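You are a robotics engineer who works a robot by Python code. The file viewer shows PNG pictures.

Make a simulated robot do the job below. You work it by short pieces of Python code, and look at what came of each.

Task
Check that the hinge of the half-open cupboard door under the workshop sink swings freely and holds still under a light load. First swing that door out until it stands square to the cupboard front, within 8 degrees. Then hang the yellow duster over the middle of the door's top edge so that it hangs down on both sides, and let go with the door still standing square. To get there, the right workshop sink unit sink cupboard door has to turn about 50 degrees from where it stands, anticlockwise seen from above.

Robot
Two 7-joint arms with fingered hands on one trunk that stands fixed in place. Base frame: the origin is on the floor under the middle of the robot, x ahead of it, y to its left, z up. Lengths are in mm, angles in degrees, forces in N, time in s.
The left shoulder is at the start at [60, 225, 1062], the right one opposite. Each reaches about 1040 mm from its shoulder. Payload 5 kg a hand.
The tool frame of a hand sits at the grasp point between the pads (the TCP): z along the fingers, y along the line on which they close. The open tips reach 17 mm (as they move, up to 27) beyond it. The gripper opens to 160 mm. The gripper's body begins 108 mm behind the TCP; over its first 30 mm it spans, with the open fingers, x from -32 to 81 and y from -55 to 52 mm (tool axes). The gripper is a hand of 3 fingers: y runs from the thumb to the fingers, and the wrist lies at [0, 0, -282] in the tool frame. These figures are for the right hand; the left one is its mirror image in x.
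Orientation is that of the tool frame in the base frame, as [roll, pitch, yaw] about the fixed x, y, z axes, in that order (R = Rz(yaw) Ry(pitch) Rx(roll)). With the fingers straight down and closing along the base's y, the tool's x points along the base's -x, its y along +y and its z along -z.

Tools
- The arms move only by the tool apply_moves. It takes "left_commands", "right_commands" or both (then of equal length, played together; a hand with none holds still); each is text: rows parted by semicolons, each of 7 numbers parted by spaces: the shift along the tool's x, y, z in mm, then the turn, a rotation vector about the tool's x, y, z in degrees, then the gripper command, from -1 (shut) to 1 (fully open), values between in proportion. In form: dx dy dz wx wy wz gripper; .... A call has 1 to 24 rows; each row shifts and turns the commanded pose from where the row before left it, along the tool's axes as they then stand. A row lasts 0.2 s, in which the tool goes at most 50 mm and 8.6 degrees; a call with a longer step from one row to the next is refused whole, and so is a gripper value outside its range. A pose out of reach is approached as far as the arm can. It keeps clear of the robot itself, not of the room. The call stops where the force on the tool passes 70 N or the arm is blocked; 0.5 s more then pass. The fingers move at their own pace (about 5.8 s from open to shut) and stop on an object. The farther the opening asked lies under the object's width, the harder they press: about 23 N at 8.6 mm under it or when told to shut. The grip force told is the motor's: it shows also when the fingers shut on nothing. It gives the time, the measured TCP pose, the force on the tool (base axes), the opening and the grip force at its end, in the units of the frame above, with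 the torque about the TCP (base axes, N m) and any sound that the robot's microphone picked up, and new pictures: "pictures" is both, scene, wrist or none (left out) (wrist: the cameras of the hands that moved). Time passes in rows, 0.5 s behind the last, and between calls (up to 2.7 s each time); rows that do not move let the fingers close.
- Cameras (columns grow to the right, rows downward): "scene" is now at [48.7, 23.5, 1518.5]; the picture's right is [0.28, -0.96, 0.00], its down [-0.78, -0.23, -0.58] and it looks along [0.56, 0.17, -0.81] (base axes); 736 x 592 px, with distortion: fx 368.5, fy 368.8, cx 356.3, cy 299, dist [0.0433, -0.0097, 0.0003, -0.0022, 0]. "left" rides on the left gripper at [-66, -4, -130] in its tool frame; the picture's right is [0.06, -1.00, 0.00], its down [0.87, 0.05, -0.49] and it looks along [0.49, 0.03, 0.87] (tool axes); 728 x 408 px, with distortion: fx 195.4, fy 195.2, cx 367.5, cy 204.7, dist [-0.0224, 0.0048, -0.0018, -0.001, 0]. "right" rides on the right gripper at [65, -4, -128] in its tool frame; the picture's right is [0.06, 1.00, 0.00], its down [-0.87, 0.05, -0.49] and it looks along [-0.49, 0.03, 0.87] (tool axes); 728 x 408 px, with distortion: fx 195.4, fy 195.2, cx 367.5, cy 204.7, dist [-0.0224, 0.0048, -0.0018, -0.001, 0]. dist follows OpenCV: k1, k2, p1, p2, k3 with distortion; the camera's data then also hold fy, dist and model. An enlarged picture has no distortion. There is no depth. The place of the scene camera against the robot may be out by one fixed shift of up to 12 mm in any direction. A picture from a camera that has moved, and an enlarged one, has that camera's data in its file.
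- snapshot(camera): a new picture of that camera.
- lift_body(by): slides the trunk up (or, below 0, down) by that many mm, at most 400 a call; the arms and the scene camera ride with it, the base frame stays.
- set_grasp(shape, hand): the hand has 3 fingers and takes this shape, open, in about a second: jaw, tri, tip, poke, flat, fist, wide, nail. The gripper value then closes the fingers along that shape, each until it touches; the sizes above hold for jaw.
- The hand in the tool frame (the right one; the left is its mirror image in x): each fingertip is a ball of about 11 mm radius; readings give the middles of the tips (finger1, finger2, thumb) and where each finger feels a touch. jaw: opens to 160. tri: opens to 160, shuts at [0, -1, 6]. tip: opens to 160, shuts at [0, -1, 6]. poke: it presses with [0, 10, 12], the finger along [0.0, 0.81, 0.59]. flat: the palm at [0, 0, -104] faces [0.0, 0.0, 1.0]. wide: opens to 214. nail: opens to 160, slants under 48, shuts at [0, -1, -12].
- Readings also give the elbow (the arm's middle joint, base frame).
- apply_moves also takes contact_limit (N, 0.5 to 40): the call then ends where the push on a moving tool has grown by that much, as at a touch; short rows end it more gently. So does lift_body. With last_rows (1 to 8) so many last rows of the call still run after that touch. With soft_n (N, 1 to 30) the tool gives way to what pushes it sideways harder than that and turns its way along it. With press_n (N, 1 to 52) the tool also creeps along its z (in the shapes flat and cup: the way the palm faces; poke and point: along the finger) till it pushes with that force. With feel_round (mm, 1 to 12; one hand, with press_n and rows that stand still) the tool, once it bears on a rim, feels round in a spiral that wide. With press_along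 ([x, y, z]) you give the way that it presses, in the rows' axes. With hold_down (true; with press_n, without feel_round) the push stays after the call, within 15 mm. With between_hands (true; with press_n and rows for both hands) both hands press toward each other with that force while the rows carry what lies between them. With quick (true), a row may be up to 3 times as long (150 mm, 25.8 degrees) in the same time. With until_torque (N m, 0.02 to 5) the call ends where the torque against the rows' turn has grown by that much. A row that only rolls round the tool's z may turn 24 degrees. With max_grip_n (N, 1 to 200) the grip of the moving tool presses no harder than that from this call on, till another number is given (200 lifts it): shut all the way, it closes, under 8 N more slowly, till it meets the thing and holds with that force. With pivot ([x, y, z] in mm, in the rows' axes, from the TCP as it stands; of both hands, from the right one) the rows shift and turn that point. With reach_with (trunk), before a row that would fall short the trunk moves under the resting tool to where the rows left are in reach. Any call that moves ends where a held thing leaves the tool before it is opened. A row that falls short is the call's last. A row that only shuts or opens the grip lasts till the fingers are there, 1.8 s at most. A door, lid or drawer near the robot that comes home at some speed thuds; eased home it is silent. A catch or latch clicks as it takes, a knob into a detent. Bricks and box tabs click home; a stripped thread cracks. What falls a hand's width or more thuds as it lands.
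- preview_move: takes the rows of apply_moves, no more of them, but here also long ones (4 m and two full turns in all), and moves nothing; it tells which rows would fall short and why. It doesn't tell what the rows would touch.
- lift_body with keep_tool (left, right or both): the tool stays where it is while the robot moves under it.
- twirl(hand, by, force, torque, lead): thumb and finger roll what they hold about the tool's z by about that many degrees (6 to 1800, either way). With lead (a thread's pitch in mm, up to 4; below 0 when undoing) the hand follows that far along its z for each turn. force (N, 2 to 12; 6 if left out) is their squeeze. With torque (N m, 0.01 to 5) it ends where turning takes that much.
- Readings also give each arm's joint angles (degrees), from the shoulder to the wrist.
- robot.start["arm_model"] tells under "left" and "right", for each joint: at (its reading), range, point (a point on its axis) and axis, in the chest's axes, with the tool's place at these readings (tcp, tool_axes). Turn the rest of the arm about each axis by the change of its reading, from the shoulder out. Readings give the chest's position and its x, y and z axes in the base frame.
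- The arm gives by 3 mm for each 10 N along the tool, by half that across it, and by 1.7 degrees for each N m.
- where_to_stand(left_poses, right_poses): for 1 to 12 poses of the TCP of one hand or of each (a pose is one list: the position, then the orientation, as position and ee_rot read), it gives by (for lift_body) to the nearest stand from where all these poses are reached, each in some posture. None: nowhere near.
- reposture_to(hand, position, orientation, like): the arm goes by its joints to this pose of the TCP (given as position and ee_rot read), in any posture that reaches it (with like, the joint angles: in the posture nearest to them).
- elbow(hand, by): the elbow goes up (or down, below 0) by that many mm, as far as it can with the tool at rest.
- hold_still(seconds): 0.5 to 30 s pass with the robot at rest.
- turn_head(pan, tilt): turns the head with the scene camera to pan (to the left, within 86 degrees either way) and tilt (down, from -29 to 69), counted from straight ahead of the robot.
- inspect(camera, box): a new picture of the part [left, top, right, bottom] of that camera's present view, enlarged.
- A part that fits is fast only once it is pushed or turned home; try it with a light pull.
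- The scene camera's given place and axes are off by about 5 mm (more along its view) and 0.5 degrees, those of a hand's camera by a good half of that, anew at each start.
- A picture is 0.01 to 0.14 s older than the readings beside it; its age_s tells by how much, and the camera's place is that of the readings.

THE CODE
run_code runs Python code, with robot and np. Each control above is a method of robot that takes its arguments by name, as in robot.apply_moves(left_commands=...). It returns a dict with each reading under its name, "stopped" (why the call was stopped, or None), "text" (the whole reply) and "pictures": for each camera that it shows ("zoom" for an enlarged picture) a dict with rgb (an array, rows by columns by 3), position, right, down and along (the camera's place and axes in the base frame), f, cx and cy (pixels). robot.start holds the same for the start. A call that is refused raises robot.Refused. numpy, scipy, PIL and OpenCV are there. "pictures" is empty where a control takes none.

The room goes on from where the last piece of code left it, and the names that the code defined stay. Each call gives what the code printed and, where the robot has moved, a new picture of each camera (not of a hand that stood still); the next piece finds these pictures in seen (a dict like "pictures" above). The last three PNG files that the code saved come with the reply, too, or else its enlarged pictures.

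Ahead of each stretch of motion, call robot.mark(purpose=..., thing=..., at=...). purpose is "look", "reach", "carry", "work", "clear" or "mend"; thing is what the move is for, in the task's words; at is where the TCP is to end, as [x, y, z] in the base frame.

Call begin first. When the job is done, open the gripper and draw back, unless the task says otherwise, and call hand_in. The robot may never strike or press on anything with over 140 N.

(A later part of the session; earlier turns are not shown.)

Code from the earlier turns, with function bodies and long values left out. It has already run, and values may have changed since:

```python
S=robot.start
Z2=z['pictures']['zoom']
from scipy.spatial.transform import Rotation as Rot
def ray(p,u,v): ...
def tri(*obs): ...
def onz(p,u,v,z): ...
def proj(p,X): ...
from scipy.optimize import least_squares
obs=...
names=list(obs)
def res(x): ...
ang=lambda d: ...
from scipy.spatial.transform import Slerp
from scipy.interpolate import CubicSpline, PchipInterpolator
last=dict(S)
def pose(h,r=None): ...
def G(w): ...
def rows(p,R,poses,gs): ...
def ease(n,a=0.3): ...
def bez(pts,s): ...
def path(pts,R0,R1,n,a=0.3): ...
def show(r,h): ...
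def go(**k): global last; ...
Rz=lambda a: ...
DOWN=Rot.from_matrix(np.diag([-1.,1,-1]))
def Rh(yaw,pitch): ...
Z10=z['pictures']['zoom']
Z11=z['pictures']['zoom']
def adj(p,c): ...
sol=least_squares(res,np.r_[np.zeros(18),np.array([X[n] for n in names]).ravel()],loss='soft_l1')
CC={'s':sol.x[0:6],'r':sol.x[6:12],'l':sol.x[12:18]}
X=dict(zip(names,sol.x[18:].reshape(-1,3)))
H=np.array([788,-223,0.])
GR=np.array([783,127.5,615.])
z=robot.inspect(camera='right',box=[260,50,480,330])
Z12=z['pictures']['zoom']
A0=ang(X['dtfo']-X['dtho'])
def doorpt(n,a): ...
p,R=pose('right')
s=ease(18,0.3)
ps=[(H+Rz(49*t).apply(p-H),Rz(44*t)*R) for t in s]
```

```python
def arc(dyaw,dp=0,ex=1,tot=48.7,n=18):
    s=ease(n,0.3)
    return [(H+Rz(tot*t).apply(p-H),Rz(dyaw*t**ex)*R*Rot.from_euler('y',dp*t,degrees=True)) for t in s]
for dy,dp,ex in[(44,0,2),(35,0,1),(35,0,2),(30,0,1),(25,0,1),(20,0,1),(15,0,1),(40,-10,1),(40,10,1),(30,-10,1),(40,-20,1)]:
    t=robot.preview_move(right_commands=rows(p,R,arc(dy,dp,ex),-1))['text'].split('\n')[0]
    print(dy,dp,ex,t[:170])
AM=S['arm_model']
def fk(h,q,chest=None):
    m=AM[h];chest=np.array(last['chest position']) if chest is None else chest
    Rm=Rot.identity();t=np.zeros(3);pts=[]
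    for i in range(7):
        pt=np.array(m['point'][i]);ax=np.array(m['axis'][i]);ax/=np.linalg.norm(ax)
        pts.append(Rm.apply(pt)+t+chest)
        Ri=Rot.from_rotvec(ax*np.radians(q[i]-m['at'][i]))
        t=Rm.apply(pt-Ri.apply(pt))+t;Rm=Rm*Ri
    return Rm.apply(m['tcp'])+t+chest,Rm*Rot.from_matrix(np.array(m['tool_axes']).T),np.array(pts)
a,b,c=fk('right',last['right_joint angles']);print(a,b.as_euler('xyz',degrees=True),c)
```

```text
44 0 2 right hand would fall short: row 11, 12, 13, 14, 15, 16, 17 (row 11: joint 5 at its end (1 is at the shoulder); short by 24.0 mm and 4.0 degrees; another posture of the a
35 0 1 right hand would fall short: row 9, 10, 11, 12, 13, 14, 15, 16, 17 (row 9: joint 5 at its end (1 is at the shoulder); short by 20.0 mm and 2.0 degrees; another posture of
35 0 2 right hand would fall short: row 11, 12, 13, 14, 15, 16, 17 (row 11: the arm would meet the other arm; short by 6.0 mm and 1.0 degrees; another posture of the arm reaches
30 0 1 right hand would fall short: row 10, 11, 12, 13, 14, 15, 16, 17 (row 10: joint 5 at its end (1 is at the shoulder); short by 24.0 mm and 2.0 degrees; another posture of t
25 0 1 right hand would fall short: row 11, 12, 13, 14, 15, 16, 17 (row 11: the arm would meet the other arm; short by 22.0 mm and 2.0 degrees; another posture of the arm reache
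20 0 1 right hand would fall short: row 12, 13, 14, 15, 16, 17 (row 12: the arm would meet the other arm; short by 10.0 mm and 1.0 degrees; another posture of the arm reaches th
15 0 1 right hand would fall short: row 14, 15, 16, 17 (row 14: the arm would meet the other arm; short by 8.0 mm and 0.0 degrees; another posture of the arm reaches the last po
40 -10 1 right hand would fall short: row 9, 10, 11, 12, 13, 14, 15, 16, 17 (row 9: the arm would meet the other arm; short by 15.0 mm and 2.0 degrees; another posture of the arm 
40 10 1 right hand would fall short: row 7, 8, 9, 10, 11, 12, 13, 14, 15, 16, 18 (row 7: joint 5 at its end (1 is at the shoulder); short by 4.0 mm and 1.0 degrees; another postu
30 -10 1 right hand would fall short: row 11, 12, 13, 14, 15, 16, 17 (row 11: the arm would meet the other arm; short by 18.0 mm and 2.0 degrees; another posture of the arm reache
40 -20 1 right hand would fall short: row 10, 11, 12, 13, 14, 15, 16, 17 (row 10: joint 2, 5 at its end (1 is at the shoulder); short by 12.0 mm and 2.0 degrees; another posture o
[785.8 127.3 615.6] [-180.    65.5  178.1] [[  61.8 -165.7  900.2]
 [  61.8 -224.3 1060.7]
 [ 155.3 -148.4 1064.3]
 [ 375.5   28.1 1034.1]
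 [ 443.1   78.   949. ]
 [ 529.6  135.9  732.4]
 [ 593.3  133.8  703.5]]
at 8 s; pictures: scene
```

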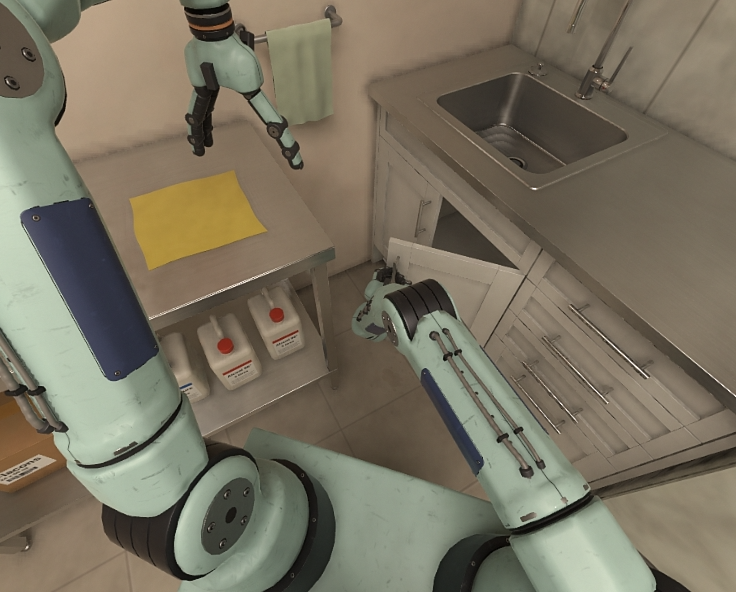

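```python
for dy,dp,ex in[(12,0,1),(10,0,1),(8,0,1),(5,0,1),(0,0,1),(15,-10,1),(12,-10,1),(10,-10,1),(5,-10,1),(18,-15,1),(15,-15,1),(10,-15,1),(20,-20,1),(15,-20,1)]:
    t=robot.preview_move(right_commands=rows(p,R,arc(dy,dp,ex),-1))['text'].split('\n')[0]
    print(dy,dp,ex,t[:170])
def ik(h,q0,P,Q,w=0.02):
    rg=np.array(AM[h]['range'])
    def f(q):
        a,b,c=fk(h,q)
        return np.r_[a-P,(b*Q.inv()).as_rotvec(degrees=True)*5,w*(q-q0)]
    s=least_squares(f,np.clip(q0,rg[:,0]+.1,rg[:,1]-.1),bounds=(rg[:,0],rg[:,1]))
    return s.x,np.linalg.norm(s.fun[:6])
for dy,dp in[(8,0),(10,-10)]:
    q=np.array(last['right_joint angles'])
    for i,(P,Q) in enumerate(arc(dy,dp)):
        q,e=ik('right',q,P,Q)
        if i%3==2: print(q,round(e,1),fk('right',q)[2][[3,5]].ravel())
```

```text
12 0 1 right hand would fall short: row 17 (row 17: the arm would meet the other arm; short by 4.0 mm and 0.0 degrees; another posture of the arm reaches the last pose; with rea
10 0 1 every row is in reach
8 0 1 every row is in reach
5 0 1 every row is in reach
0 0 1 every row is in reach
15 -10 1 right hand would fall short: row 17 (row 17: the arm would meet the robot's body; short by 6.0 mm and 0.0 degrees; another posture of the arm reaches the last pose; with 
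12 -10 1 every row is in reach
10 -10 1 every row is in reach
5 -10 1 every row is in reach
18 -15 1 right hand would fall short: row 15, 16, 17 (row 15: the arm would meet the robot's body; short by 10.0 mm and 1.0 degrees; another posture of the arm reaches the last po
15 -15 1 right hand would fall short: row 17 (row 17: the arm would meet the robot's body; short by 6.0 mm and 0.0 degrees; another posture of the arm reaches the last pose; with 
10 -15 1 every row is in reach
20 -20 1 right hand would fall short: row 14, 15, 16, 17 (row 14: joint 2, 5 at its end (1 is at the shoulder); short by 7.0 mm and 1.0 degrees; another posture of the arm reaches
15 -20 1 right hand would fall short: row 16, 18 (row 16: joint 2, 5 at its end (1 is at the shoulder); short by 5.0 mm and 1.0 degrees; another posture of the arm reaches the las
[ -39.6   99.7  -18.3   71.6 -143.6   56.3   58.6] 0.0 [ 369.8   36.1 1045.3  508.   131.8  732.1]
[ -44.1   97.4  -18.4   84.5 -149.7   63.4   66. ] 0.0 [ 352.8   55.3 1068.5  450.3  115.9  732.1]
[ -48.7   96.4  -18.5   98.3 -156.2   72.3   73.6] 0.0 [ 331.8   74.8 1083.6  384.    84.2  732.1]
[ -52.5   97.2  -19.1  110.4 -162.3   81.8   80.6] 0.0 [ 311.6   91.8 1083.5  324.    39.6  732.1]
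[ -60.1  101.8  -23.1  119.2 -164.    85.3   93. ] 0.0 [ 267.3  123.  1063.1  280.9   -5.9  732.1]
[ -63.6  104.3  -24.7  121.8 -164.    85.6   98.6] 0.0 [ 245.5  134.9 1049.9  267.9  -22.8  732.1]
[ -39.8  100.1  -18.7   71.5 -144.1   57.    59. ] 0.0 [ 368.6   37.3 1043.   506.7  131.2  729.2]
[ -45.1   99.2  -19.6   84.  -151.    66.2   67.3] 0.0 [ 347.    61.3 1057.8  445.3  113.5  720.3]
[ -50.9  100.3  -20.7   96.9 -157.1   77.6   75.2] 0.0 [ 317.7   87.8 1060.   375.1   79.2  709.3]
[ -56.1  103.8  -21.6  107.8 -161.7   89.2   82.3] 0.0 [ 286.3  110.6 1043.9  311.8   31.8  698.2]
[ -60.5  108.8  -22.6  115.1 -164.    98.3   88.8] 0.0 [ 256.3  126.3 1014.5  266.4  -16.2  689. ]
[ -62.4  111.2  -23.2  117.2 -164.   100.7   91.7] 0.0 [ 242.9  131.3 1000.4  252.8  -34.   685.8]
at 8 s; pictures: scene
```

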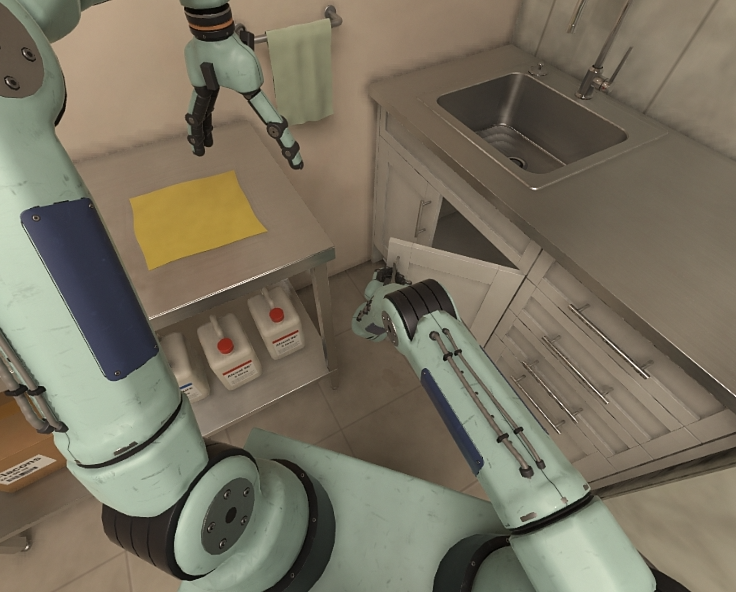

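```python
B0=doorpt('ht',86.3);B0[2]=p[2];off=p-B0;print(B0,off)
def arc2(dyaw,tot=49.2,n=16,ex=1):
    return [(H+Rz(tot*t).apply(B0-H)+Rz(dyaw*t**ex).apply(off),Rz(dyaw*t**ex)*R) for t in ease(n,0.3)]
for dy in(8,6,4,2,0):
    a=arc2(dy);P,Q=a[-1];z_=Q.apply([0,0,1])
    ret=[(P-10*z_,Q),(P-25*z_,Rz(-1)*Q),(P-45*z_,Rz(-3)*Q),(P-65*z_+[0,0,15],Rh(dy-7,30)),(P-75*z_+[0,0,60],Rh(dy-9,38)),(P-75*z_+[0,0,130],Rh(dy-9,50)),(np.array([440,-120,950]),Rh(0,75)),(np.array([380,-330,1100]),Rh(0,90))]
    print(dy,P,robot.preview_move(right_commands=rows(p,R,a+ret,-1))['text'].split('\n')[0][:200])
```

```text
[771.1 126.7 615.4] [12.8 -0.4  0. ]
8 [525.   -5.9 615.4] right hand would fall short: row 20, 21, 22, 23, 24 (row 20: the arm would meet the robot's body; short by 23.0 mm and 5.0 degrees; another posture of the arm reaches the last pose; with reach_with th
6 [525.   -6.4 615.4] right hand would fall short: row 20, 21, 22, 23, 24 (row 20: the arm would meet the robot's body; short by 22.0 mm and 4.0 degrees; another posture of the arm reaches the last pose; with reach_with th
4 [525.   -6.8 615.4] right hand would fall short: row 20, 21, 22, 23, 24 (row 20: the arm would meet the robot's body; short by 22.0 mm and 4.0 degrees; another posture of the arm reaches the last pose; with reach_with th
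2 [525.   -7.2 615.4] right hand would fall short: row 20, 21, 22, 23, 24 (row 20: the arm would meet the robot's body; short by 22.0 mm and 4.0 degrees; another posture of the arm reaches the last pose; with reach_with th
0 [525.   -7.7 615.4] right hand would fall short: row 20, 21, 22, 23, 24 (row 20: the arm would meet the robot's body; short by 20.0 mm and 4.0 degrees; another posture of the arm reaches the last pose; with reach_with th
at 8 s; pictures: scene
```

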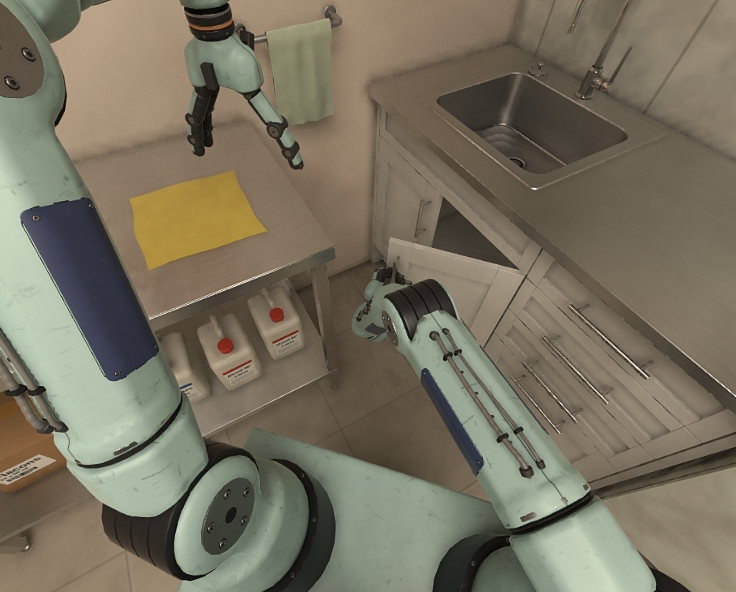

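```python
for dy in(8,5,2):
    a=arc2(dy,n=12);P,Q=a[-1];z_=Q.apply([0,0,1])
    ret=[(P-12*z_,Q),(P+[-30,-3,0],Rh(dy-4,29)),(P+[-55,-8,-5],Rh(dy-8,37)),(P+[-70,-20,20],Rh(-8,48)),(P+[-75,-40,80],Rh(-15,60)),(P+[-80,-70,170],Rh(-20,72)),(np.array([440,-130,900]),Rh(-20,85)),(np.array([420,-220,1020]),Rh(-15,90)),(np.array([400,-330,1100]),Rh(-10,90))]
    print(dy,P,robot.preview_move(right_commands=rows(p,R,a+ret,-1))['text'].split('\n')[0][:200])
```

```text
8 [525.   -5.9 615.4] every row is in reach
5 [525.   -6.6 615.4] every row is in reach
2 [525.   -7.2 615.4] every row is in reach
at 8 s; pictures: scene
```

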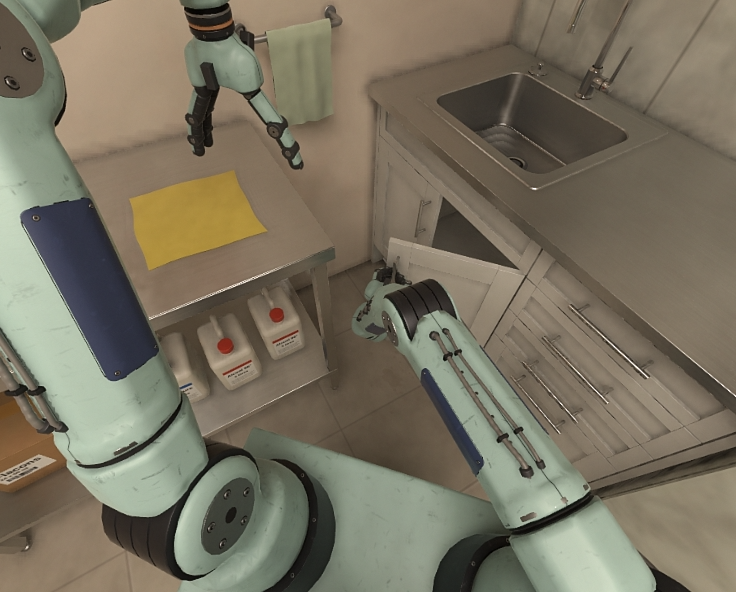

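```python
ps=arc2(6,n=22)
cmd=rows(p,R,ps,-1)
pv=robot.preview_move(right_commands=cmd)['text'];print(pv)
if 'every row is in reach' in pv:
    robot.mark(purpose='work',thing='cupboard door',at=ps[-1][0].tolist())
    r=go(right_commands=cmd)
```

```text
every row is in reach
right fingertips at the last pose, as now bent (base frame): [[523.0, 3.0, 601.0], [535.0, 1.0, 628.0], [528.0, -12.0, 615.0]]
time: 13.0
left_position: [578.5, 393.9, 1120.1]
left_ee_rot: [180.0, 0.0, -180.0]
left_ft_force: [0.7, -0.2, 0.9]
left_moment: [-0.01, 0.0, -0.02]
left_grip_width: 160.0
left_gripper_force: 0.0
left_shape: jaw
left_fingertips: [[-15.3, 91.6, 5.8], [15.1, 91.5, 5.8], [0.2, -92.2, 5.2]]
left_joint angles: [-2.3, 18.8, -9.4, 76.0, -48.0, 100.4, 54.1]
left_elbow: [227.9, 353.0, 1406.3]
right_position: [524.5, -4.8, 617.7]
right_ee_rot: [179.4, 65.2, -176.6]
right_ft_force: [1.9, -1.2, 0.0]
right_moment: [0.03, -0.04, 0.02]
right_grip_width: 0.0
right_gripper_force: 14.0
right_shape: jaw
right_fingertips: [[15.5, 5.4, 6.8], [-15.1, 4.9, 6.3], [-0.4, -5.7, 3.2]]
right_touch: [-, [-19.6, 33.3, -3.4], -]
right_joint angles: [-60.3, 102.3, -23.5, 121.9, -164.1, 86.8, 95.6]
right_elbow: [264.4, 122.7, 1060.2]
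right joints allow a turn about the tool's z of: [70.0, -40.0]
trunk travel left (down, up): [-450.0, 140.0]
chest position: [1.9, 0.5, 1060.6]
chest axes: [[1.0, 0.0, -0.0001], [0.0, 1.0, -0.0001], [0.0001, 0.0001, 1.0]]
head pan, tilt: [16.5, 54.2]
at 13 s; pictures: scene, right
```

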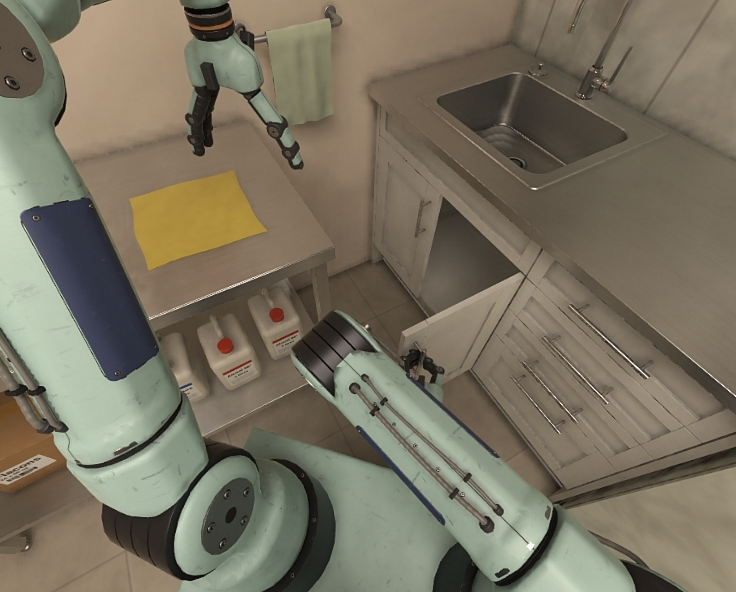

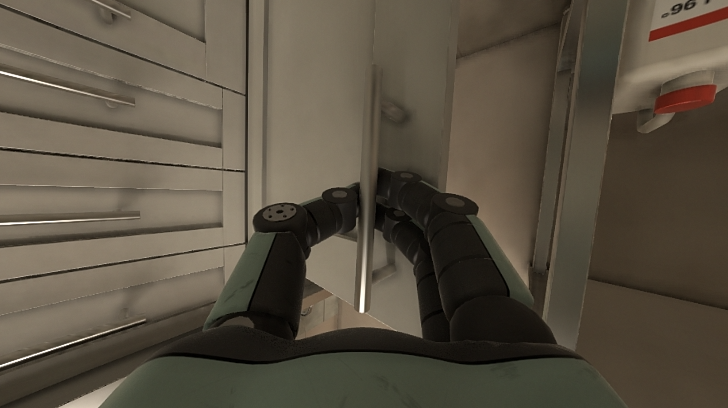

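```python
z=robot.inspect(camera='scene',box=[380,250,540,400]);Z13=z['pictures']['zoom']
for a in(131,133,135,137,139):
    print(a,[proj(adj(Z13,CC['s']),doorpt(n,a)) for n in('dtfo','dtfi','dtho','ht')])
p,R=pose('right')
print('touch',p+R.apply([-19.6,33.3,-3.4]),[p+R.apply(t) for t in last['right_fingertips']])
print(doorpt('dtfo',135))
```

```text
131 [array([131.5, 299.4]), array([119.1, 279.6]), array([622. , 102.1]), array([202.6, 356.6])]
133 [array([142., 316.]), array([128.7, 296.2]), array([622. , 102.1]), array([214.3, 371. ])]
135 [array([153.3, 332.5]), array([139. , 312.8]), array([622. , 102.1]), array([226.7, 385.3])]
137 [array([165.5, 349. ]), array([150.2, 329.3]), array([622.1, 102. ]), array([239.8, 399.4])]
139 [array([178.5, 365.4]), array([162.2, 345.8]), array([622.1, 102. ]), array([253.6, 413.3])]
touch [527.3  28.7 637.1] [array([523.8,   0.6, 600.8]), array([536.2,   0.9, 628.8]), array([528. , -10.3, 616.7])]
[517.4  46.6 732.8]
at 13 s; pictures: 065_zoom.png
```

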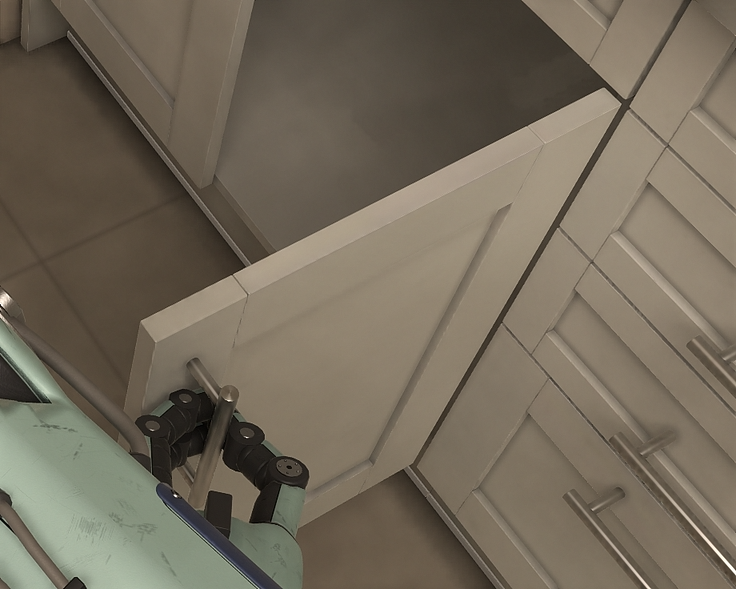

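```python
offs=[(0,-1,0),(0,-3,0),(-1,-4,0),(-2,-5,0),(-3.5,-6,0),(-6,-7,0),(-10,-8,0),(-16,-8,0),(-26,-8,-1),(-40,-9,-3),(-52,-10,-4),(-58,-11,-5)]
R1=Rh(-3,37);sl=Slerp([0,1],Rot.concatenate([R,R1]))
ps=[(p+np.array(o),sl((o[0]/-58)**1.3)) for o in offs]
cmd=rows(p,R,ps,G(30))
pv=robot.preview_move(right_commands=cmd)['text'];print(pv)
if 'every row is in reach' in pv:
    robot.mark(purpose='clear',thing='cupboard door handle',at=ps[-1][0].tolist())
    r=go(right_commands=cmd)
```

```text
every row is in reach
right fingertips at the last pose, as now bent (base frame): [[463.0, -11.0, 596.0], [481.0, -11.0, 620.0], [469.0, -21.0, 609.0]]
time: 15.8
left_position: [578.3, 393.9, 1120.1]
left_ee_rot: [180.0, 0.0, -180.0]
left_ft_force: [0.0, 0.7, 0.7]
left_moment: [0.02, 0.01, 0.02]
left_grip_width: 160.0
left_gripper_force: 0.0
left_shape: jaw
left_fingertips: [[-15.3, 91.6, 5.8], [15.1, 91.5, 5.8], [0.2, -92.2, 5.2]]
left_joint angles: [-2.2, 18.8, -9.4, 76.2, -47.8, 100.1, 54.2]
left_elbow: [226.4, 350.7, 1407.3]
right_position: [466.1, -14.5, 611.5]
right_ee_rot: [179.8, 53.2, 177.0]
right_ft_force: [0.1, 0.1, 0.5]
right_moment: [0.0, 0.0, 0.01]
right_grip_width: 31.0
right_gripper_force: 0.1
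right_shape: jaw
right_fingertips: [[15.1, 24.9, 5.6], [-15.3, 25.8, 6.1], [-0.5, -27.3, 4.9]]
right_joint angles: [-58.4, 94.0, -16.3, 128.4, -157.8, 76.6, 95.5]
right_elbow: [278.3, 112.4, 1115.8]
right joints allow a turn about the tool's z of: [90.0, -40.0]
trunk travel left (down, up): [-450.0, 140.0]
chest position: [0.3, 0.6, 1061.8]
chest axes: [[1.0, 0.0, 0.0], [0.0, 1.0, -0.0002], [0.0, 0.0002, 1.0]]
head pan, tilt: [16.5, 54.2]
at 16 s; pictures: scene, right
```

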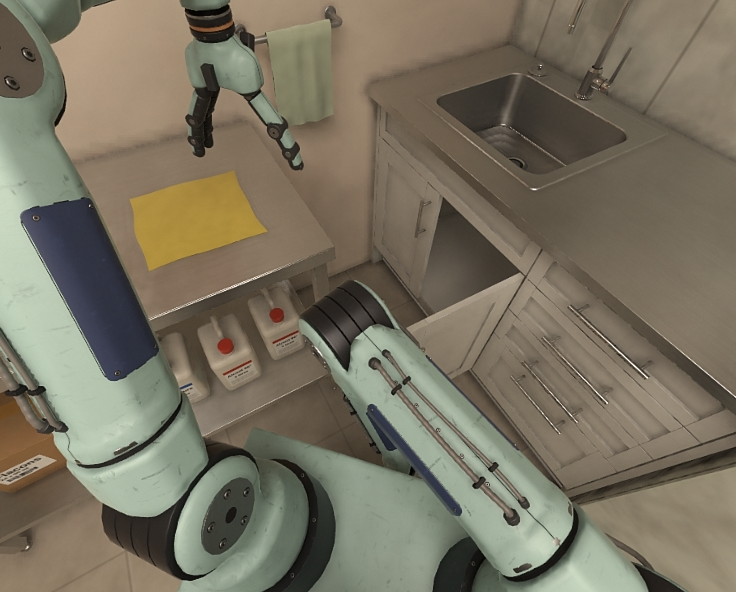

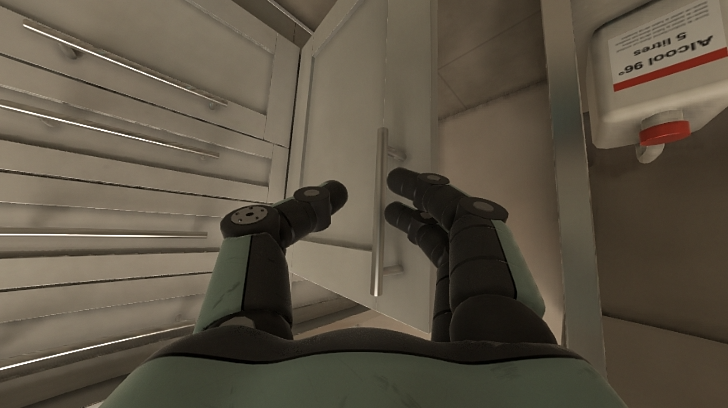

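```python
z=robot.inspect(camera='scene',box=[130,200,280,290]);Z14=z['pictures']['zoom']
U=np.array([1,1,0])/2**.5;E=np.array([-1,1,0])/2**.5;ZU=np.array([0,0,1.])
def Rl(tilt,yaw=-45): return Rot.from_rotvec(-E*np.radians(tilt))*Rz(yaw)*DOWN
print(Rl(30).apply([0,0,1]),Rl(0).apply([0,1,0]))
M=H+191*E+8.5*U+733*ZU;print(M)
pr,Rr=pose('right');pl,RL=pose('left')
PIN=(X['dnr']+X['dnl'])/2+48*U;PIN[2]=900
psr=path([pr,[450,-90,640],[420,-230,900],[360,-420,1050]],Rr,Rh(-10,88),20,0.25)
psl=path([pl,PIN+130*ZU,PIN+40*ZU],RL,Rl(0),20,0.25)
print(robot.preview_move(right_commands=rows(pr,Rr,psr,1),left_commands=rows(pl,RL,psl,G(50)))['text'])
psr2=path([pr,[450,-90,640],[420,-230,900],[360,-420,1050]],Rr,Rh(-10,88),8,0.25)
psl2=path([pl,PIN+130*ZU,PIN+40*ZU],RL,Rl(0),8,0.25)
more=[(PIN+15*ZU,Rl(0)),(PIN+60*U+270*ZU,Rl(0)),(M+70*U+380*ZU,Rl(10)),(M+70*U+110*ZU,Rl(10)),(M+80*ZU,Rl(15)),(M-55*U-25*ZU,Rl(30)),(M-120*U+50*ZU,Rl(30)),(M-60*U+100*E+300*ZU,Rl(10))]
print(robot.preview_move(right_commands=rows(pr,Rr,psr2+[psr2[-1]]*len(more),1),left_commands=rows(pl,RL,psl2+more,G(50)))['text'])
q=np.array(last['left_joint angles'])
for P,Q in psl2[1::2]+more:
    q,e=ik('left',q,P,Q);print(q,round(e,1),fk('left',q)[2][[3,5]].ravel())
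```

```text
[ 0.4  0.4 -0.9] [0.7 0.7 0. ]
[659.  -81.9 733. ]
right hand would fall short: row 4, 5, 6, 7, 8, 9, 10, 11, 12, 13, 14, 15, 16, 17, 18, 19 (row 4: joint 5 at its end (1 is at the shoulder); short by 18.0 mm and 2.0 degrees; another posture of the arm reaches the last pose; with reach_with the robot looks for a place from which the rows are in reach)
left fingertips at the last pose, as now bent (base frame): [[618.0, 592.0, 935.0], [597.0, 614.0, 935.0], [478.0, 474.0, 936.0]]
right fingertips at the last pose, as now bent (base frame): [[351.0, -391.0, 1046.0], [381.0, -395.0, 1047.0], [357.0, -445.0, 1048.0]]
right hand would fall short: row 2, 3, 4, 5, 6, 7, 8, 9, 10, 11, 12, 13, 14, 15, 16 (row 2: joint 5 at its end (1 is at the shoulder); short by 56.0 mm and 5.0 degrees; another posture of the arm reaches the last pose; with reach_with the robot looks for a place from which the rows are in reach)
left fingertips at the last pose, as now bent (base frame): [[621.0, -1.0, 1044.0], [599.0, 20.0, 1044.0], [482.0, -118.0, 1013.0]]
right fingertips at the last pose, as now bent (base frame): [[351.0, -391.0, 1046.0], [381.0, -396.0, 1047.0], [357.0, -445.0, 1048.0]]
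[  2.1  18.2  -9.5  78.7 -45.9  95.8  45. ] 0.0 [ 221.5  363.5 1405.   570.3  427.3 1379.9]
[ 10.7  18.8  -9.2  82.2 -42.1  87.   26.9] 0.0 [ 221.7  386.  1394.9  555.5  488.6 1328.5]
[ 18.8  21.6  -7.7  85.6 -38.3  76.7  11.2] 0.0 [ 232.5  408.8 1377.3  544.9  532.8 1261.6]
[ 21.8  23.8  -6.5  88.  -37.   70.6   5.6] 0.0 [ 241.8  418.6 1366.   543.2  540.  1221.7]
[ 22.6  25.3  -6.5  89.5 -36.   66.7   7.1] 0.0 [ 249.4  422.6 1358.8  543.2  540.  1196.7]
[ 15.7  33.6 -15.   33.7 -57.3 130.8 -33.2] 0.1 [ 301.8  406.3 1329.7  585.5  582.4 1451.7]
[-34.9  63.2 -13.6  23.6 -58.9 124.5  26.3] 0.0 [ 373.3   80.7 1271.4  673.9  -67.1 1390.4]
[-28.1  64.1  -4.8  63.9 -46.5  71.1  64.9] 0.0 [ 395.5  109.  1254.   673.9  -67.1 1120.4]
[-36.3  65.3  -7.2  72.7 -48.5  63.6  79.9] 0.0 [ 370.1   62.7 1262.7  607.4 -133.5 1085.1]
[-49.3  80.  -15.8  74.1 -55.1  56.  103.8] 0.0 [ 330.6  -43.2 1194.6  520.5 -220.5  952. ]
[-55.8  73.9 -14.   75.9 -54.   64.6 100.9] 0.0 [ 290.6  -52.2 1242.9  474.5 -266.4 1027. ]
[-45.7  38.   -8.5  86.8 -45.1  81.3  69.3] 0.0 [ 258.   143.  1403.9  511.3  -88.3 1310.4]
at 16 s; pictures: scene, 069_zoom.png
```

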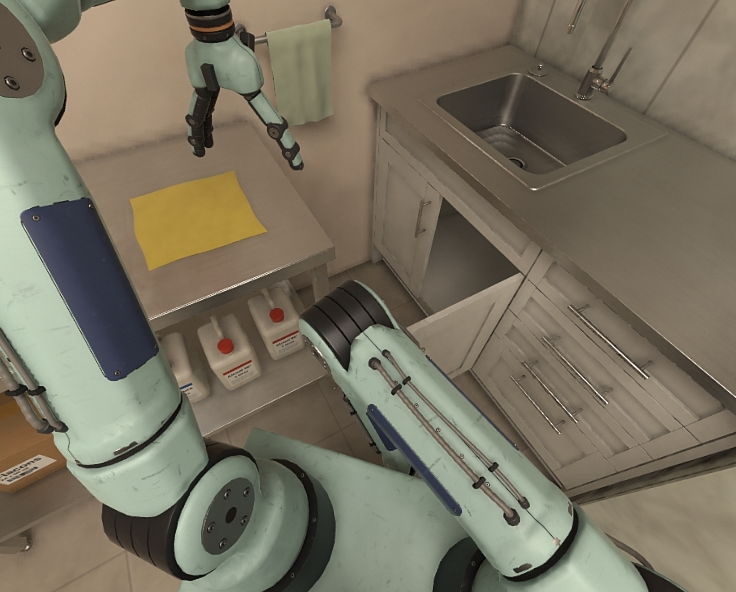

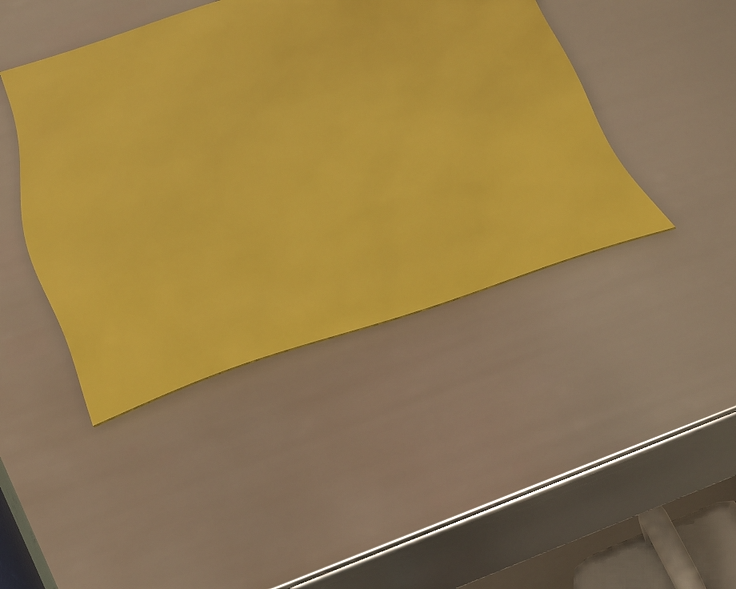

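```python
def spline(wps,n,a=0.25,wrot=4.0):
    P=np.array([w[0] for w in wps],float);R0=wps[0][1]
    V=np.array([(w[1]*R0.inv()).as_rotvec(degrees=True) for w in wps])
    Y=np.c_[P,V*wrot];t=np.r_[0,np.cumsum(np.linalg.norm(np.diff(Y,axis=0),axis=1))]
    f=CubicSpline(t,Y,bc_type='natural') if len(wps)>2 else (lambda x:Y[0]+(Y[1]-Y[0])*x/t[-1])
    out=[]
    for s in ease(n,a):
        y=f(s*t[-1]);out.append((y[:3],Rot.from_rotvec(y[3:]/wrot,degrees=True)*R0))
    return out
def steps(p,R,ps):
    a=[(p,R)]+ps
    return max(np.linalg.norm(a[i+1][0]-a[i][0]) for i in range(len(ps))),max(np.degrees((a[i][1].inv()*a[i+1][1]).magnitude()) for i in range(len(ps)))
wps=[(pr,Rr),([448,-45,695],Rh(-15,60)),([440,-100,830],Rh(-20,80)),([415,-230,980],Rh(-18,90)),([360,-420,1060],Rh(-15,90))]
psr=spline(wps,22,0.2);print(steps(pr,Rr,psr))
edge=[onz(adj(Z14,CC['s']),u,v,900) for u,v in[(93,425),(240,364),(380,322),(520,275),(675,227)]]
C0=np.mean([X[k] for k in('dnr','dnl','dfr','dfl')],0)
print([(round((e_-C0)@U,1),round((e_-C0)@E,1)) for e_ in edge])
PIN=C0-78*U;PIN[2]=900;print(PIN)
psl=path([pl,PIN+140*ZU,PIN+45*ZU],RL,Rl(0),22,0.3)
print(robot.preview_move(right_commands=rows(pr,Rr,psr,G(31)),left_commands=rows(pl,RL,psl,G(50)))['text'])
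for P,Q in psr[::2]:
    pts=[P+Q.apply(o) for o in([-26,37,17],[-35,60,-60],[-35,60,-130],[-45,45,-282])]
    print(P,[round((x-H)@U) for x in pts])
```

```text
(np.float64(41.283403540611985), np.float64(7.518635350884618))
[(np.float64(-128.0), np.float64(133.3)), (np.float64(-123.0), np.float64(69.2)), (np.float64(-127.8), np.float64(7.8)), (np.float64(-129.7), np.float64(-56.8)), (np.float64(-134.4), np.float64(-130.3))]
[547.4 542.2 900. ]
every row is in reach
left fingertips at the last pose, as now bent (base frame): [[623.0, 595.0, 940.0], [601.0, 616.0, 940.0], [483.0, 476.0, 941.0]]
right fingertips at the last pose, as now bent (base frame): [[353.0, -391.0, 1057.0], [382.0, -398.0, 1057.0], [354.0, -445.0, 1058.0]]
[465.4 -15.5 614.1] [-34, -54, -91, -179]
[459.8 -23.3 635. ] [-43, -56, -87, -162]
[450.2 -39.6 679.6] [-61, -60, -81, -133]
[444.3 -60.7 739.7] [-81, -70, -81, -116]
[441.2 -88.8 807.8] [-104, -87, -93, -116]
[ 436.  -128.5  876.3] [-137, -116, -119, -135]
[ 426.4 -180.4  938.5] [-181, -157, -158, -169]
[ 411.7 -242.8  988.5] [-235, -211, -210, -219]
[ 392.2 -313.3 1024. ] [-299, -274, -274, -281]
[ 372.  -380.8 1047.9] [-361, -336, -336, -344]
[ 361.3 -415.6 1058.7] [-393, -368, -368, -376]
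at 16 s; pictures: scene
```

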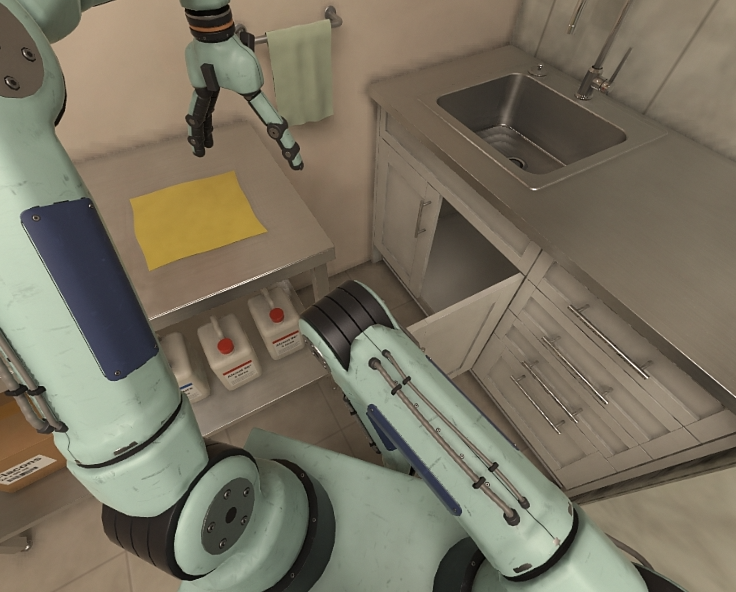

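```python
robot.mark(purpose='reach',thing='yellow duster',at=(PIN+17*ZU).tolist())
r=go(right_commands=rows(pr,Rr,psr,[G(31)]*7+[1]*15),left_commands=rows(pl,RL,psl,G(50)))
```

```text
time: 20.9
left_position: [547.4, 540.2, 947.0]
left_ee_rot: [-179.8, -0.1, 135.2]
left_ft_force: [0.4, -0.3, -0.3]
left_moment: [-0.03, 0.03, 0.02]
left_grip_width: 50.1
left_gripper_force: 0.0
left_shape: jaw
left_fingertips: [[-15.6, 35.4, 6.1], [14.9, 34.3, 5.6], [0.3, -36.6, 4.5]]
left_joint angles: [20.7, 24.3, -7.6, 86.3, -36.8, 72.2, 4.8]
left_elbow: [245.1, 413.7, 1363.1]
right_position: [361.7, -418.5, 1062.2]
right_ee_rot: [-179.8, -0.1, 164.7]
right_ft_force: [-0.2, 0.4, 0.1]
right_moment: [0.01, -0.03, 0.01]
right_grip_width: 160.1
right_gripper_force: 0.0
right_shape: jaw
right_fingertips: [[14.9, 91.7, 6.4], [-15.7, 91.1, 5.6], [-0.3, -91.8, 4.8]]
right_joint angles: [-76.6, 34.0, -121.9, 118.4, -142.2, -78.1, 76.3]
right_elbow: [140.9, -160.5, 1452.5]
left joints allow a turn about the tool's z of: [190.0, -280.0]
right joints allow a turn about the tool's z of: [120.0, -270.0]
trunk travel left (down, up): [-450.0, 140.0]
chest position: [0.4, 0.6, 1061.6]
chest axes: [[1.0, 0.0, -0.0001], [0.0, 1.0, -0.0001], [0.0001, 0.0001, 1.0]]
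head pan, tilt: [16.5, 54.2]
at 21 s; pictures: scene, right, left
```

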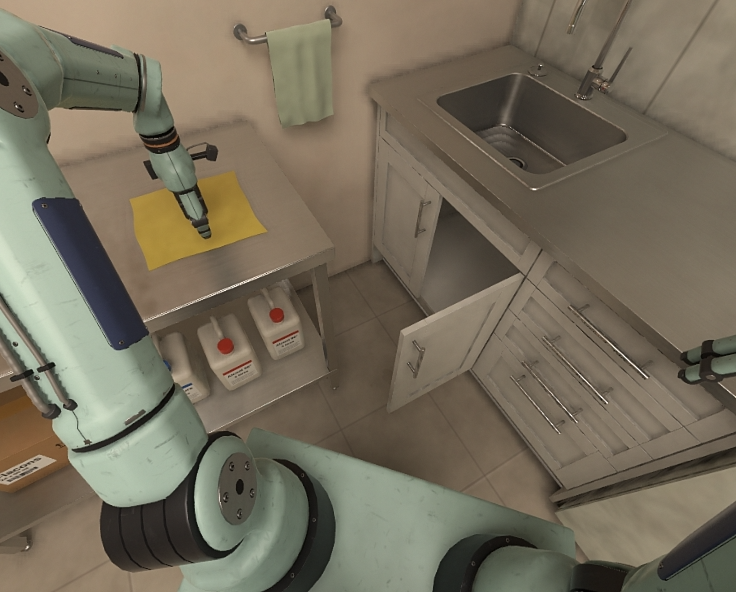

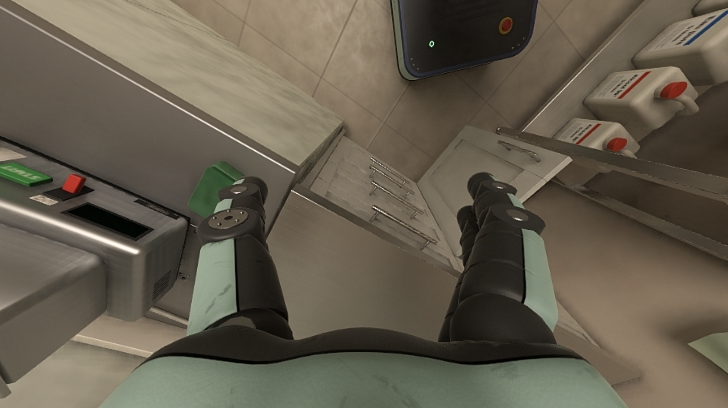

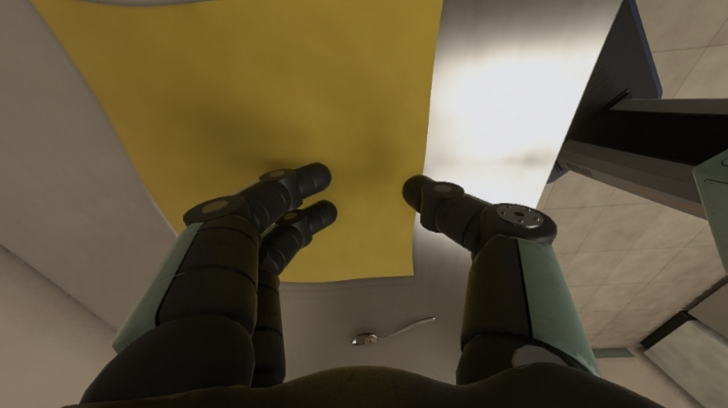

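```python
pl,RL=pose('left')
L=seen['left']
for cam in(L,adj(L,CC['l'])):
    print([(round((onz(cam,u,v,901)-pl)@U,1),round((onz(cam,u,v,901)-pl)@E,1)) for u,v in[(437,45),(428,125),(423,170),(414,230),(413,276)]])
print(tri((L,413,276),(adj(Z2,CC['s']),144,414)))
def door_angle(pic,u,v):
    x=onz(adj(pic,CC['s']),u,v,732.8);return ang(x-H),np.linalg.norm((x-H)[:2])
z=robot.inspect(camera='scene',box=[380,250,540,400]);Z13=z['pictures']['zoom']
```

```text
[(np.float64(-55.3), np.float64(-95.1)), (np.float64(-53.5), np.float64(-41.7)), (np.float64(-52.4), np.float64(-2.2)), (np.float64(-48.0), np.float64(67.6)), (np.float64(-51.3), np.float64(142.8))]
[(np.float64(-54.0), np.float64(-92.8)), (np.float64(-52.1), np.float64(-41.2)), (np.float64(-50.8), np.float64(-3.1)), (np.float64(-46.4), np.float64(64.1)), (np.float64(-49.3), np.float64(136.3))]
(array([415.8, 599.8, 904.7]), [2.3, 2.3])
at 21 s; pictures: 077_zoom.png
```

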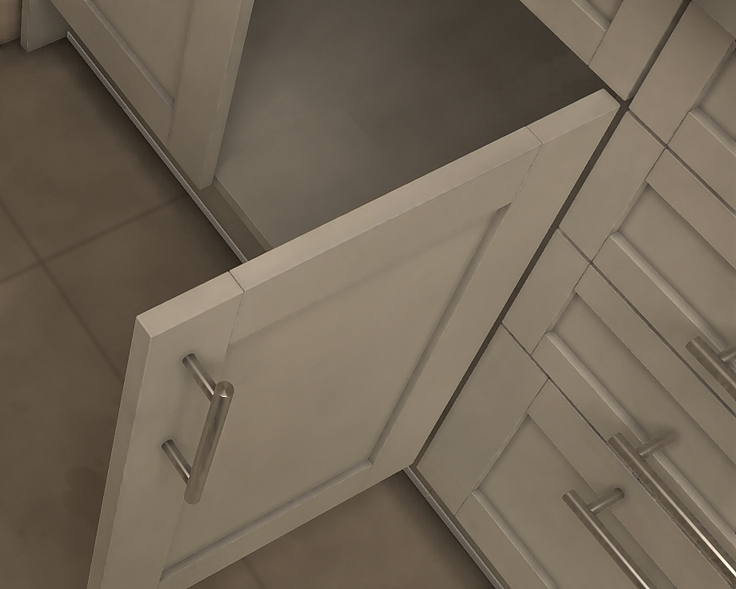

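```python
print(door_angle(Z13,151,338))
g=G(50)
r=go(left_commands='; '.join(f'0 0 {d} 0 0 0 {g}' for d in(5,6,4,1,0,0,0)),press_n=5)
```

```text
(np.float64(135.41807651812425), np.float64(384.920023206975))
time: 22.8
left_position: [547.7, 540.7, 918.4]
left_ee_rot: [179.9, 0.2, 135.3]
left_ft_force: [0.0, -0.4, 3.7]
left_mean force: [0.19, 0.42, 2.34]
left_moment: [0.06, -0.13, -0.03]
left_grip_width: 50.0
left_gripper_force: 0.1
left_shape: jaw
left_fingertips: [[-15.6, 35.4, 6.1], [14.9, 34.3, 5.6], [0.3, -36.6, 4.5]]
left_joint angles: [21.6, 25.8, -7.7, 88.2, -35.4, 67.5, 6.5]
left_elbow: [253.6, 419.7, 1357.9]
right_position: [361.5, -418.9, 1062.0]
right_ee_rot: [-179.8, -0.1, 164.7]
right_ft_force: [1.2, -0.6, -0.2]
right_mean force: [0.32, 0.13, 0.08]
right_moment: [0.03, -0.01, -0.01]
right_grip_width: 160.1
right_gripper_force: 0.1
right_shape: jaw
right_fingertips: [[14.9, 91.7, 6.4], [-15.7, 91.1, 5.6], [-0.3, -91.8, 4.8]]
right_joint angles: [-76.5, 34.0, -121.8, 118.4, -142.2, -78.0, 76.3]
right_elbow: [140.9, -160.5, 1452.5]
left joints allow a turn about the tool's z of: [190.0, -280.0]
trunk travel left (down, up): [-450.0, 140.0]
chest position: [0.2, 0.3, 1061.6]
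chest axes: [[1.0, 0.0, 0.0002], [0.0, 1.0, 0.0001], [-0.0002, -0.0001, 1.0]]
head pan, tilt: [16.5, 54.2]
at 23 s; pictures: scene, left
```

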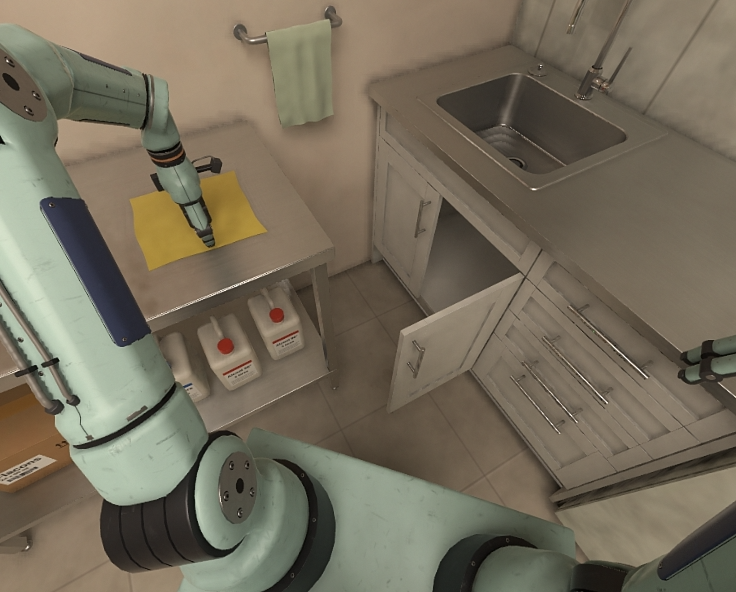

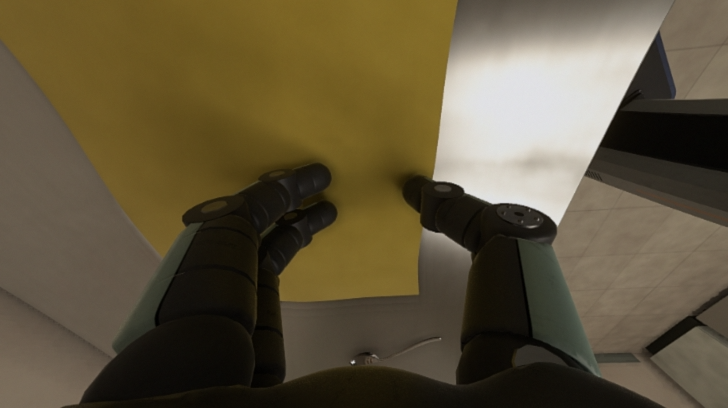

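```python
r=go(left_commands=f'0 0 0.5 -1.8 0 0 {g}; 0 0 0 0 0 0 {g}; 0 0 0 0 0 0 {g}; 0 0 0 0 0 0 -1; 0 0 0 0 0 0 -1; 0 0 0 0 0 0 -1; 0 0 0 0 0 0 -1',press_n=6)
z=robot.inspect(camera='left',box=[260,100,480,290])
```

```text
time: 26.9
left_position: [547.8, 540.4, 918.4]
left_ee_rot: [177.9, 0.1, 134.9]
left_ft_force: [0.8, -0.2, 6.5]
left_mean force: [-0.6, -0.57, 5.73]
left_moment: [-0.01, 0.03, 0.01]
left_grip_width: 0.0
left_gripper_force: 23.0
left_shape: jaw
left_fingertips: [[-15.4, 0.3, 6.0], [14.5, 0.8, 5.0], [-0.2, -4.8, 2.4]]
left_joint angles: [21.1, 24.7, -7.9, 90.4, -35.6, 64.2, 8.4]
left_elbow: [247.1, 418.6, 1361.7]
right_position: [361.5, -419.0, 1062.1]
right_ee_rot: [-179.8, 0.0, 164.7]
right_ft_force: [-0.3, 0.1, 0.1]
right_mean force: [0.05, -0.06, 0.1]
right_moment: [0.02, 0.01, 0.0]
right_grip_width: 160.1
right_gripper_force: 0.1
right_shape: jaw
right_fingertips: [[14.9, 91.7, 6.4], [-15.7, 91.1, 5.6], [-0.3, -91.8, 4.8]]
right_joint angles: [-76.5, 34.0, -121.8, 118.4, -142.2, -78.0, 76.3]
right_elbow: [140.9, -160.5, 1452.5]
left joints allow a turn about the tool's z of: [190.0, -280.0]
trunk travel left (down, up): [-450.0, 140.0]
chest position: [0.2, 0.2, 1061.6]
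chest axes: [[1.0, 0.0, 0.0002], [0.0, 1.0, 0.0002], [-0.0002, -0.0002, 1.0]]
head pan, tilt: [16.5, 54.2]
at 27 s; pictures: scene, left, 081_zoom.png
```

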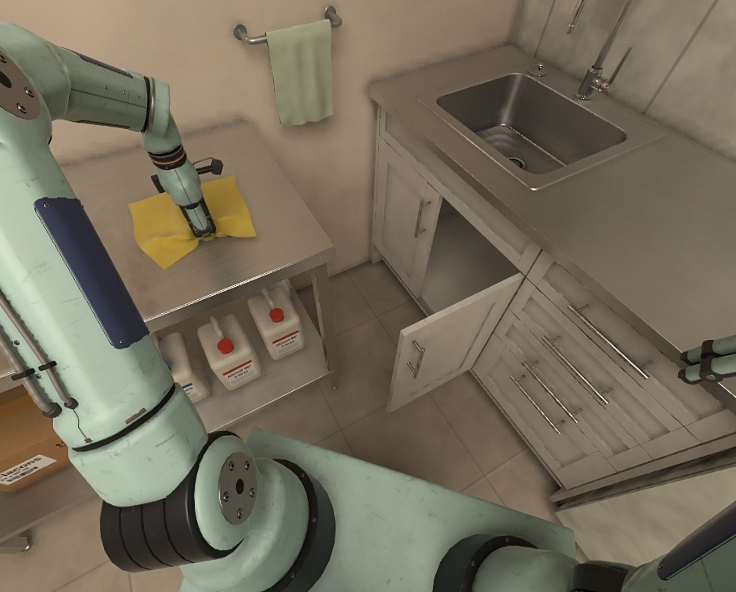

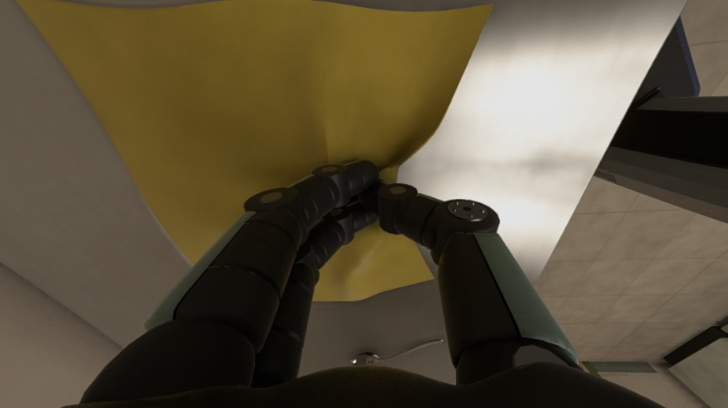

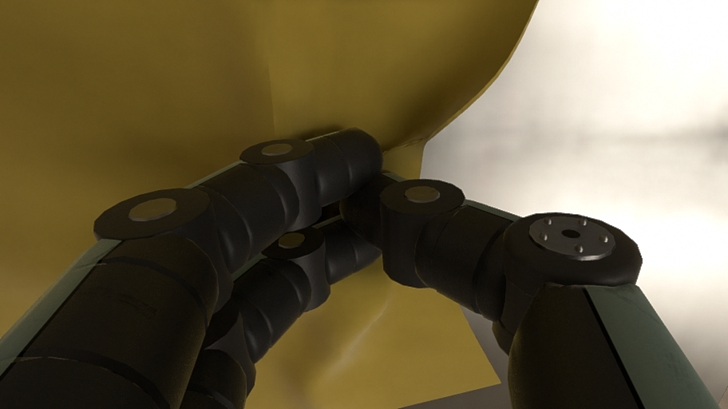

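```python
pl,RL=pose('left')
robot.mark(purpose='carry',thing='yellow duster',at=(M-50*U-15*ZU).tolist())
ps=path([pl,pl+50*ZU,pl+120*ZU+15*U],RL,Rl(5),7,0.45)
r=go(left_commands=rows(pl,RL,ps,-1))
z=robot.inspect(camera='scene',box=[90,120,290,290])
```

```text
time: 28.8
left_position: [558.8, 552.6, 1034.7]
left_ee_rot: [175.3, -0.2, 134.9]
left_ft_force: [0.4, 0.0, -0.1]
left_moment: [-0.03, 0.0, -0.02]
left_grip_width: 0.0
left_gripper_force: 2.6
left_shape: jaw
left_fingertips: [[-14.7, 6.5, 6.5], [15.2, 5.4, 6.2], [0.2, -6.3, 3.6]]
left_joint angles: [16.6, 19.4, -8.7, 80.4, -41.3, 80.6, 1.9]
left_elbow: [219.3, 401.9, 1385.0]
right_position: [361.8, -418.7, 1062.1]
right_ee_rot: [-179.6, -0.1, 164.9]
right_ft_force: [0.4, 0.1, -1.3]
right_moment: [-0.04, 0.0, 0.03]
right_grip_width: 160.1
right_gripper_force: 0.0
right_shape: jaw
right_fingertips: [[14.9, 91.7, 6.4], [-15.7, 91.1, 5.6], [-0.3, -91.8, 4.8]]
right_joint angles: [-76.5, 34.0, -121.8, 118.4, -142.2, -78.0, 76.3]
right_elbow: [140.9, -160.5, 1452.5]
left joints allow a turn about the tool's z of: [180.0, -180.0]
trunk travel left (down, up): [-450.0, 140.0]
chest position: [0.4, 0.5, 1061.6]
chest axes: [[1.0, 0.0, -0.0001], [0.0, 1.0, -0.0001], [0.0001, 0.0001, 1.0]]
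head pan, tilt: [16.5, 54.2]
at 29 s; pictures: scene, left, 084_zoom.png
```

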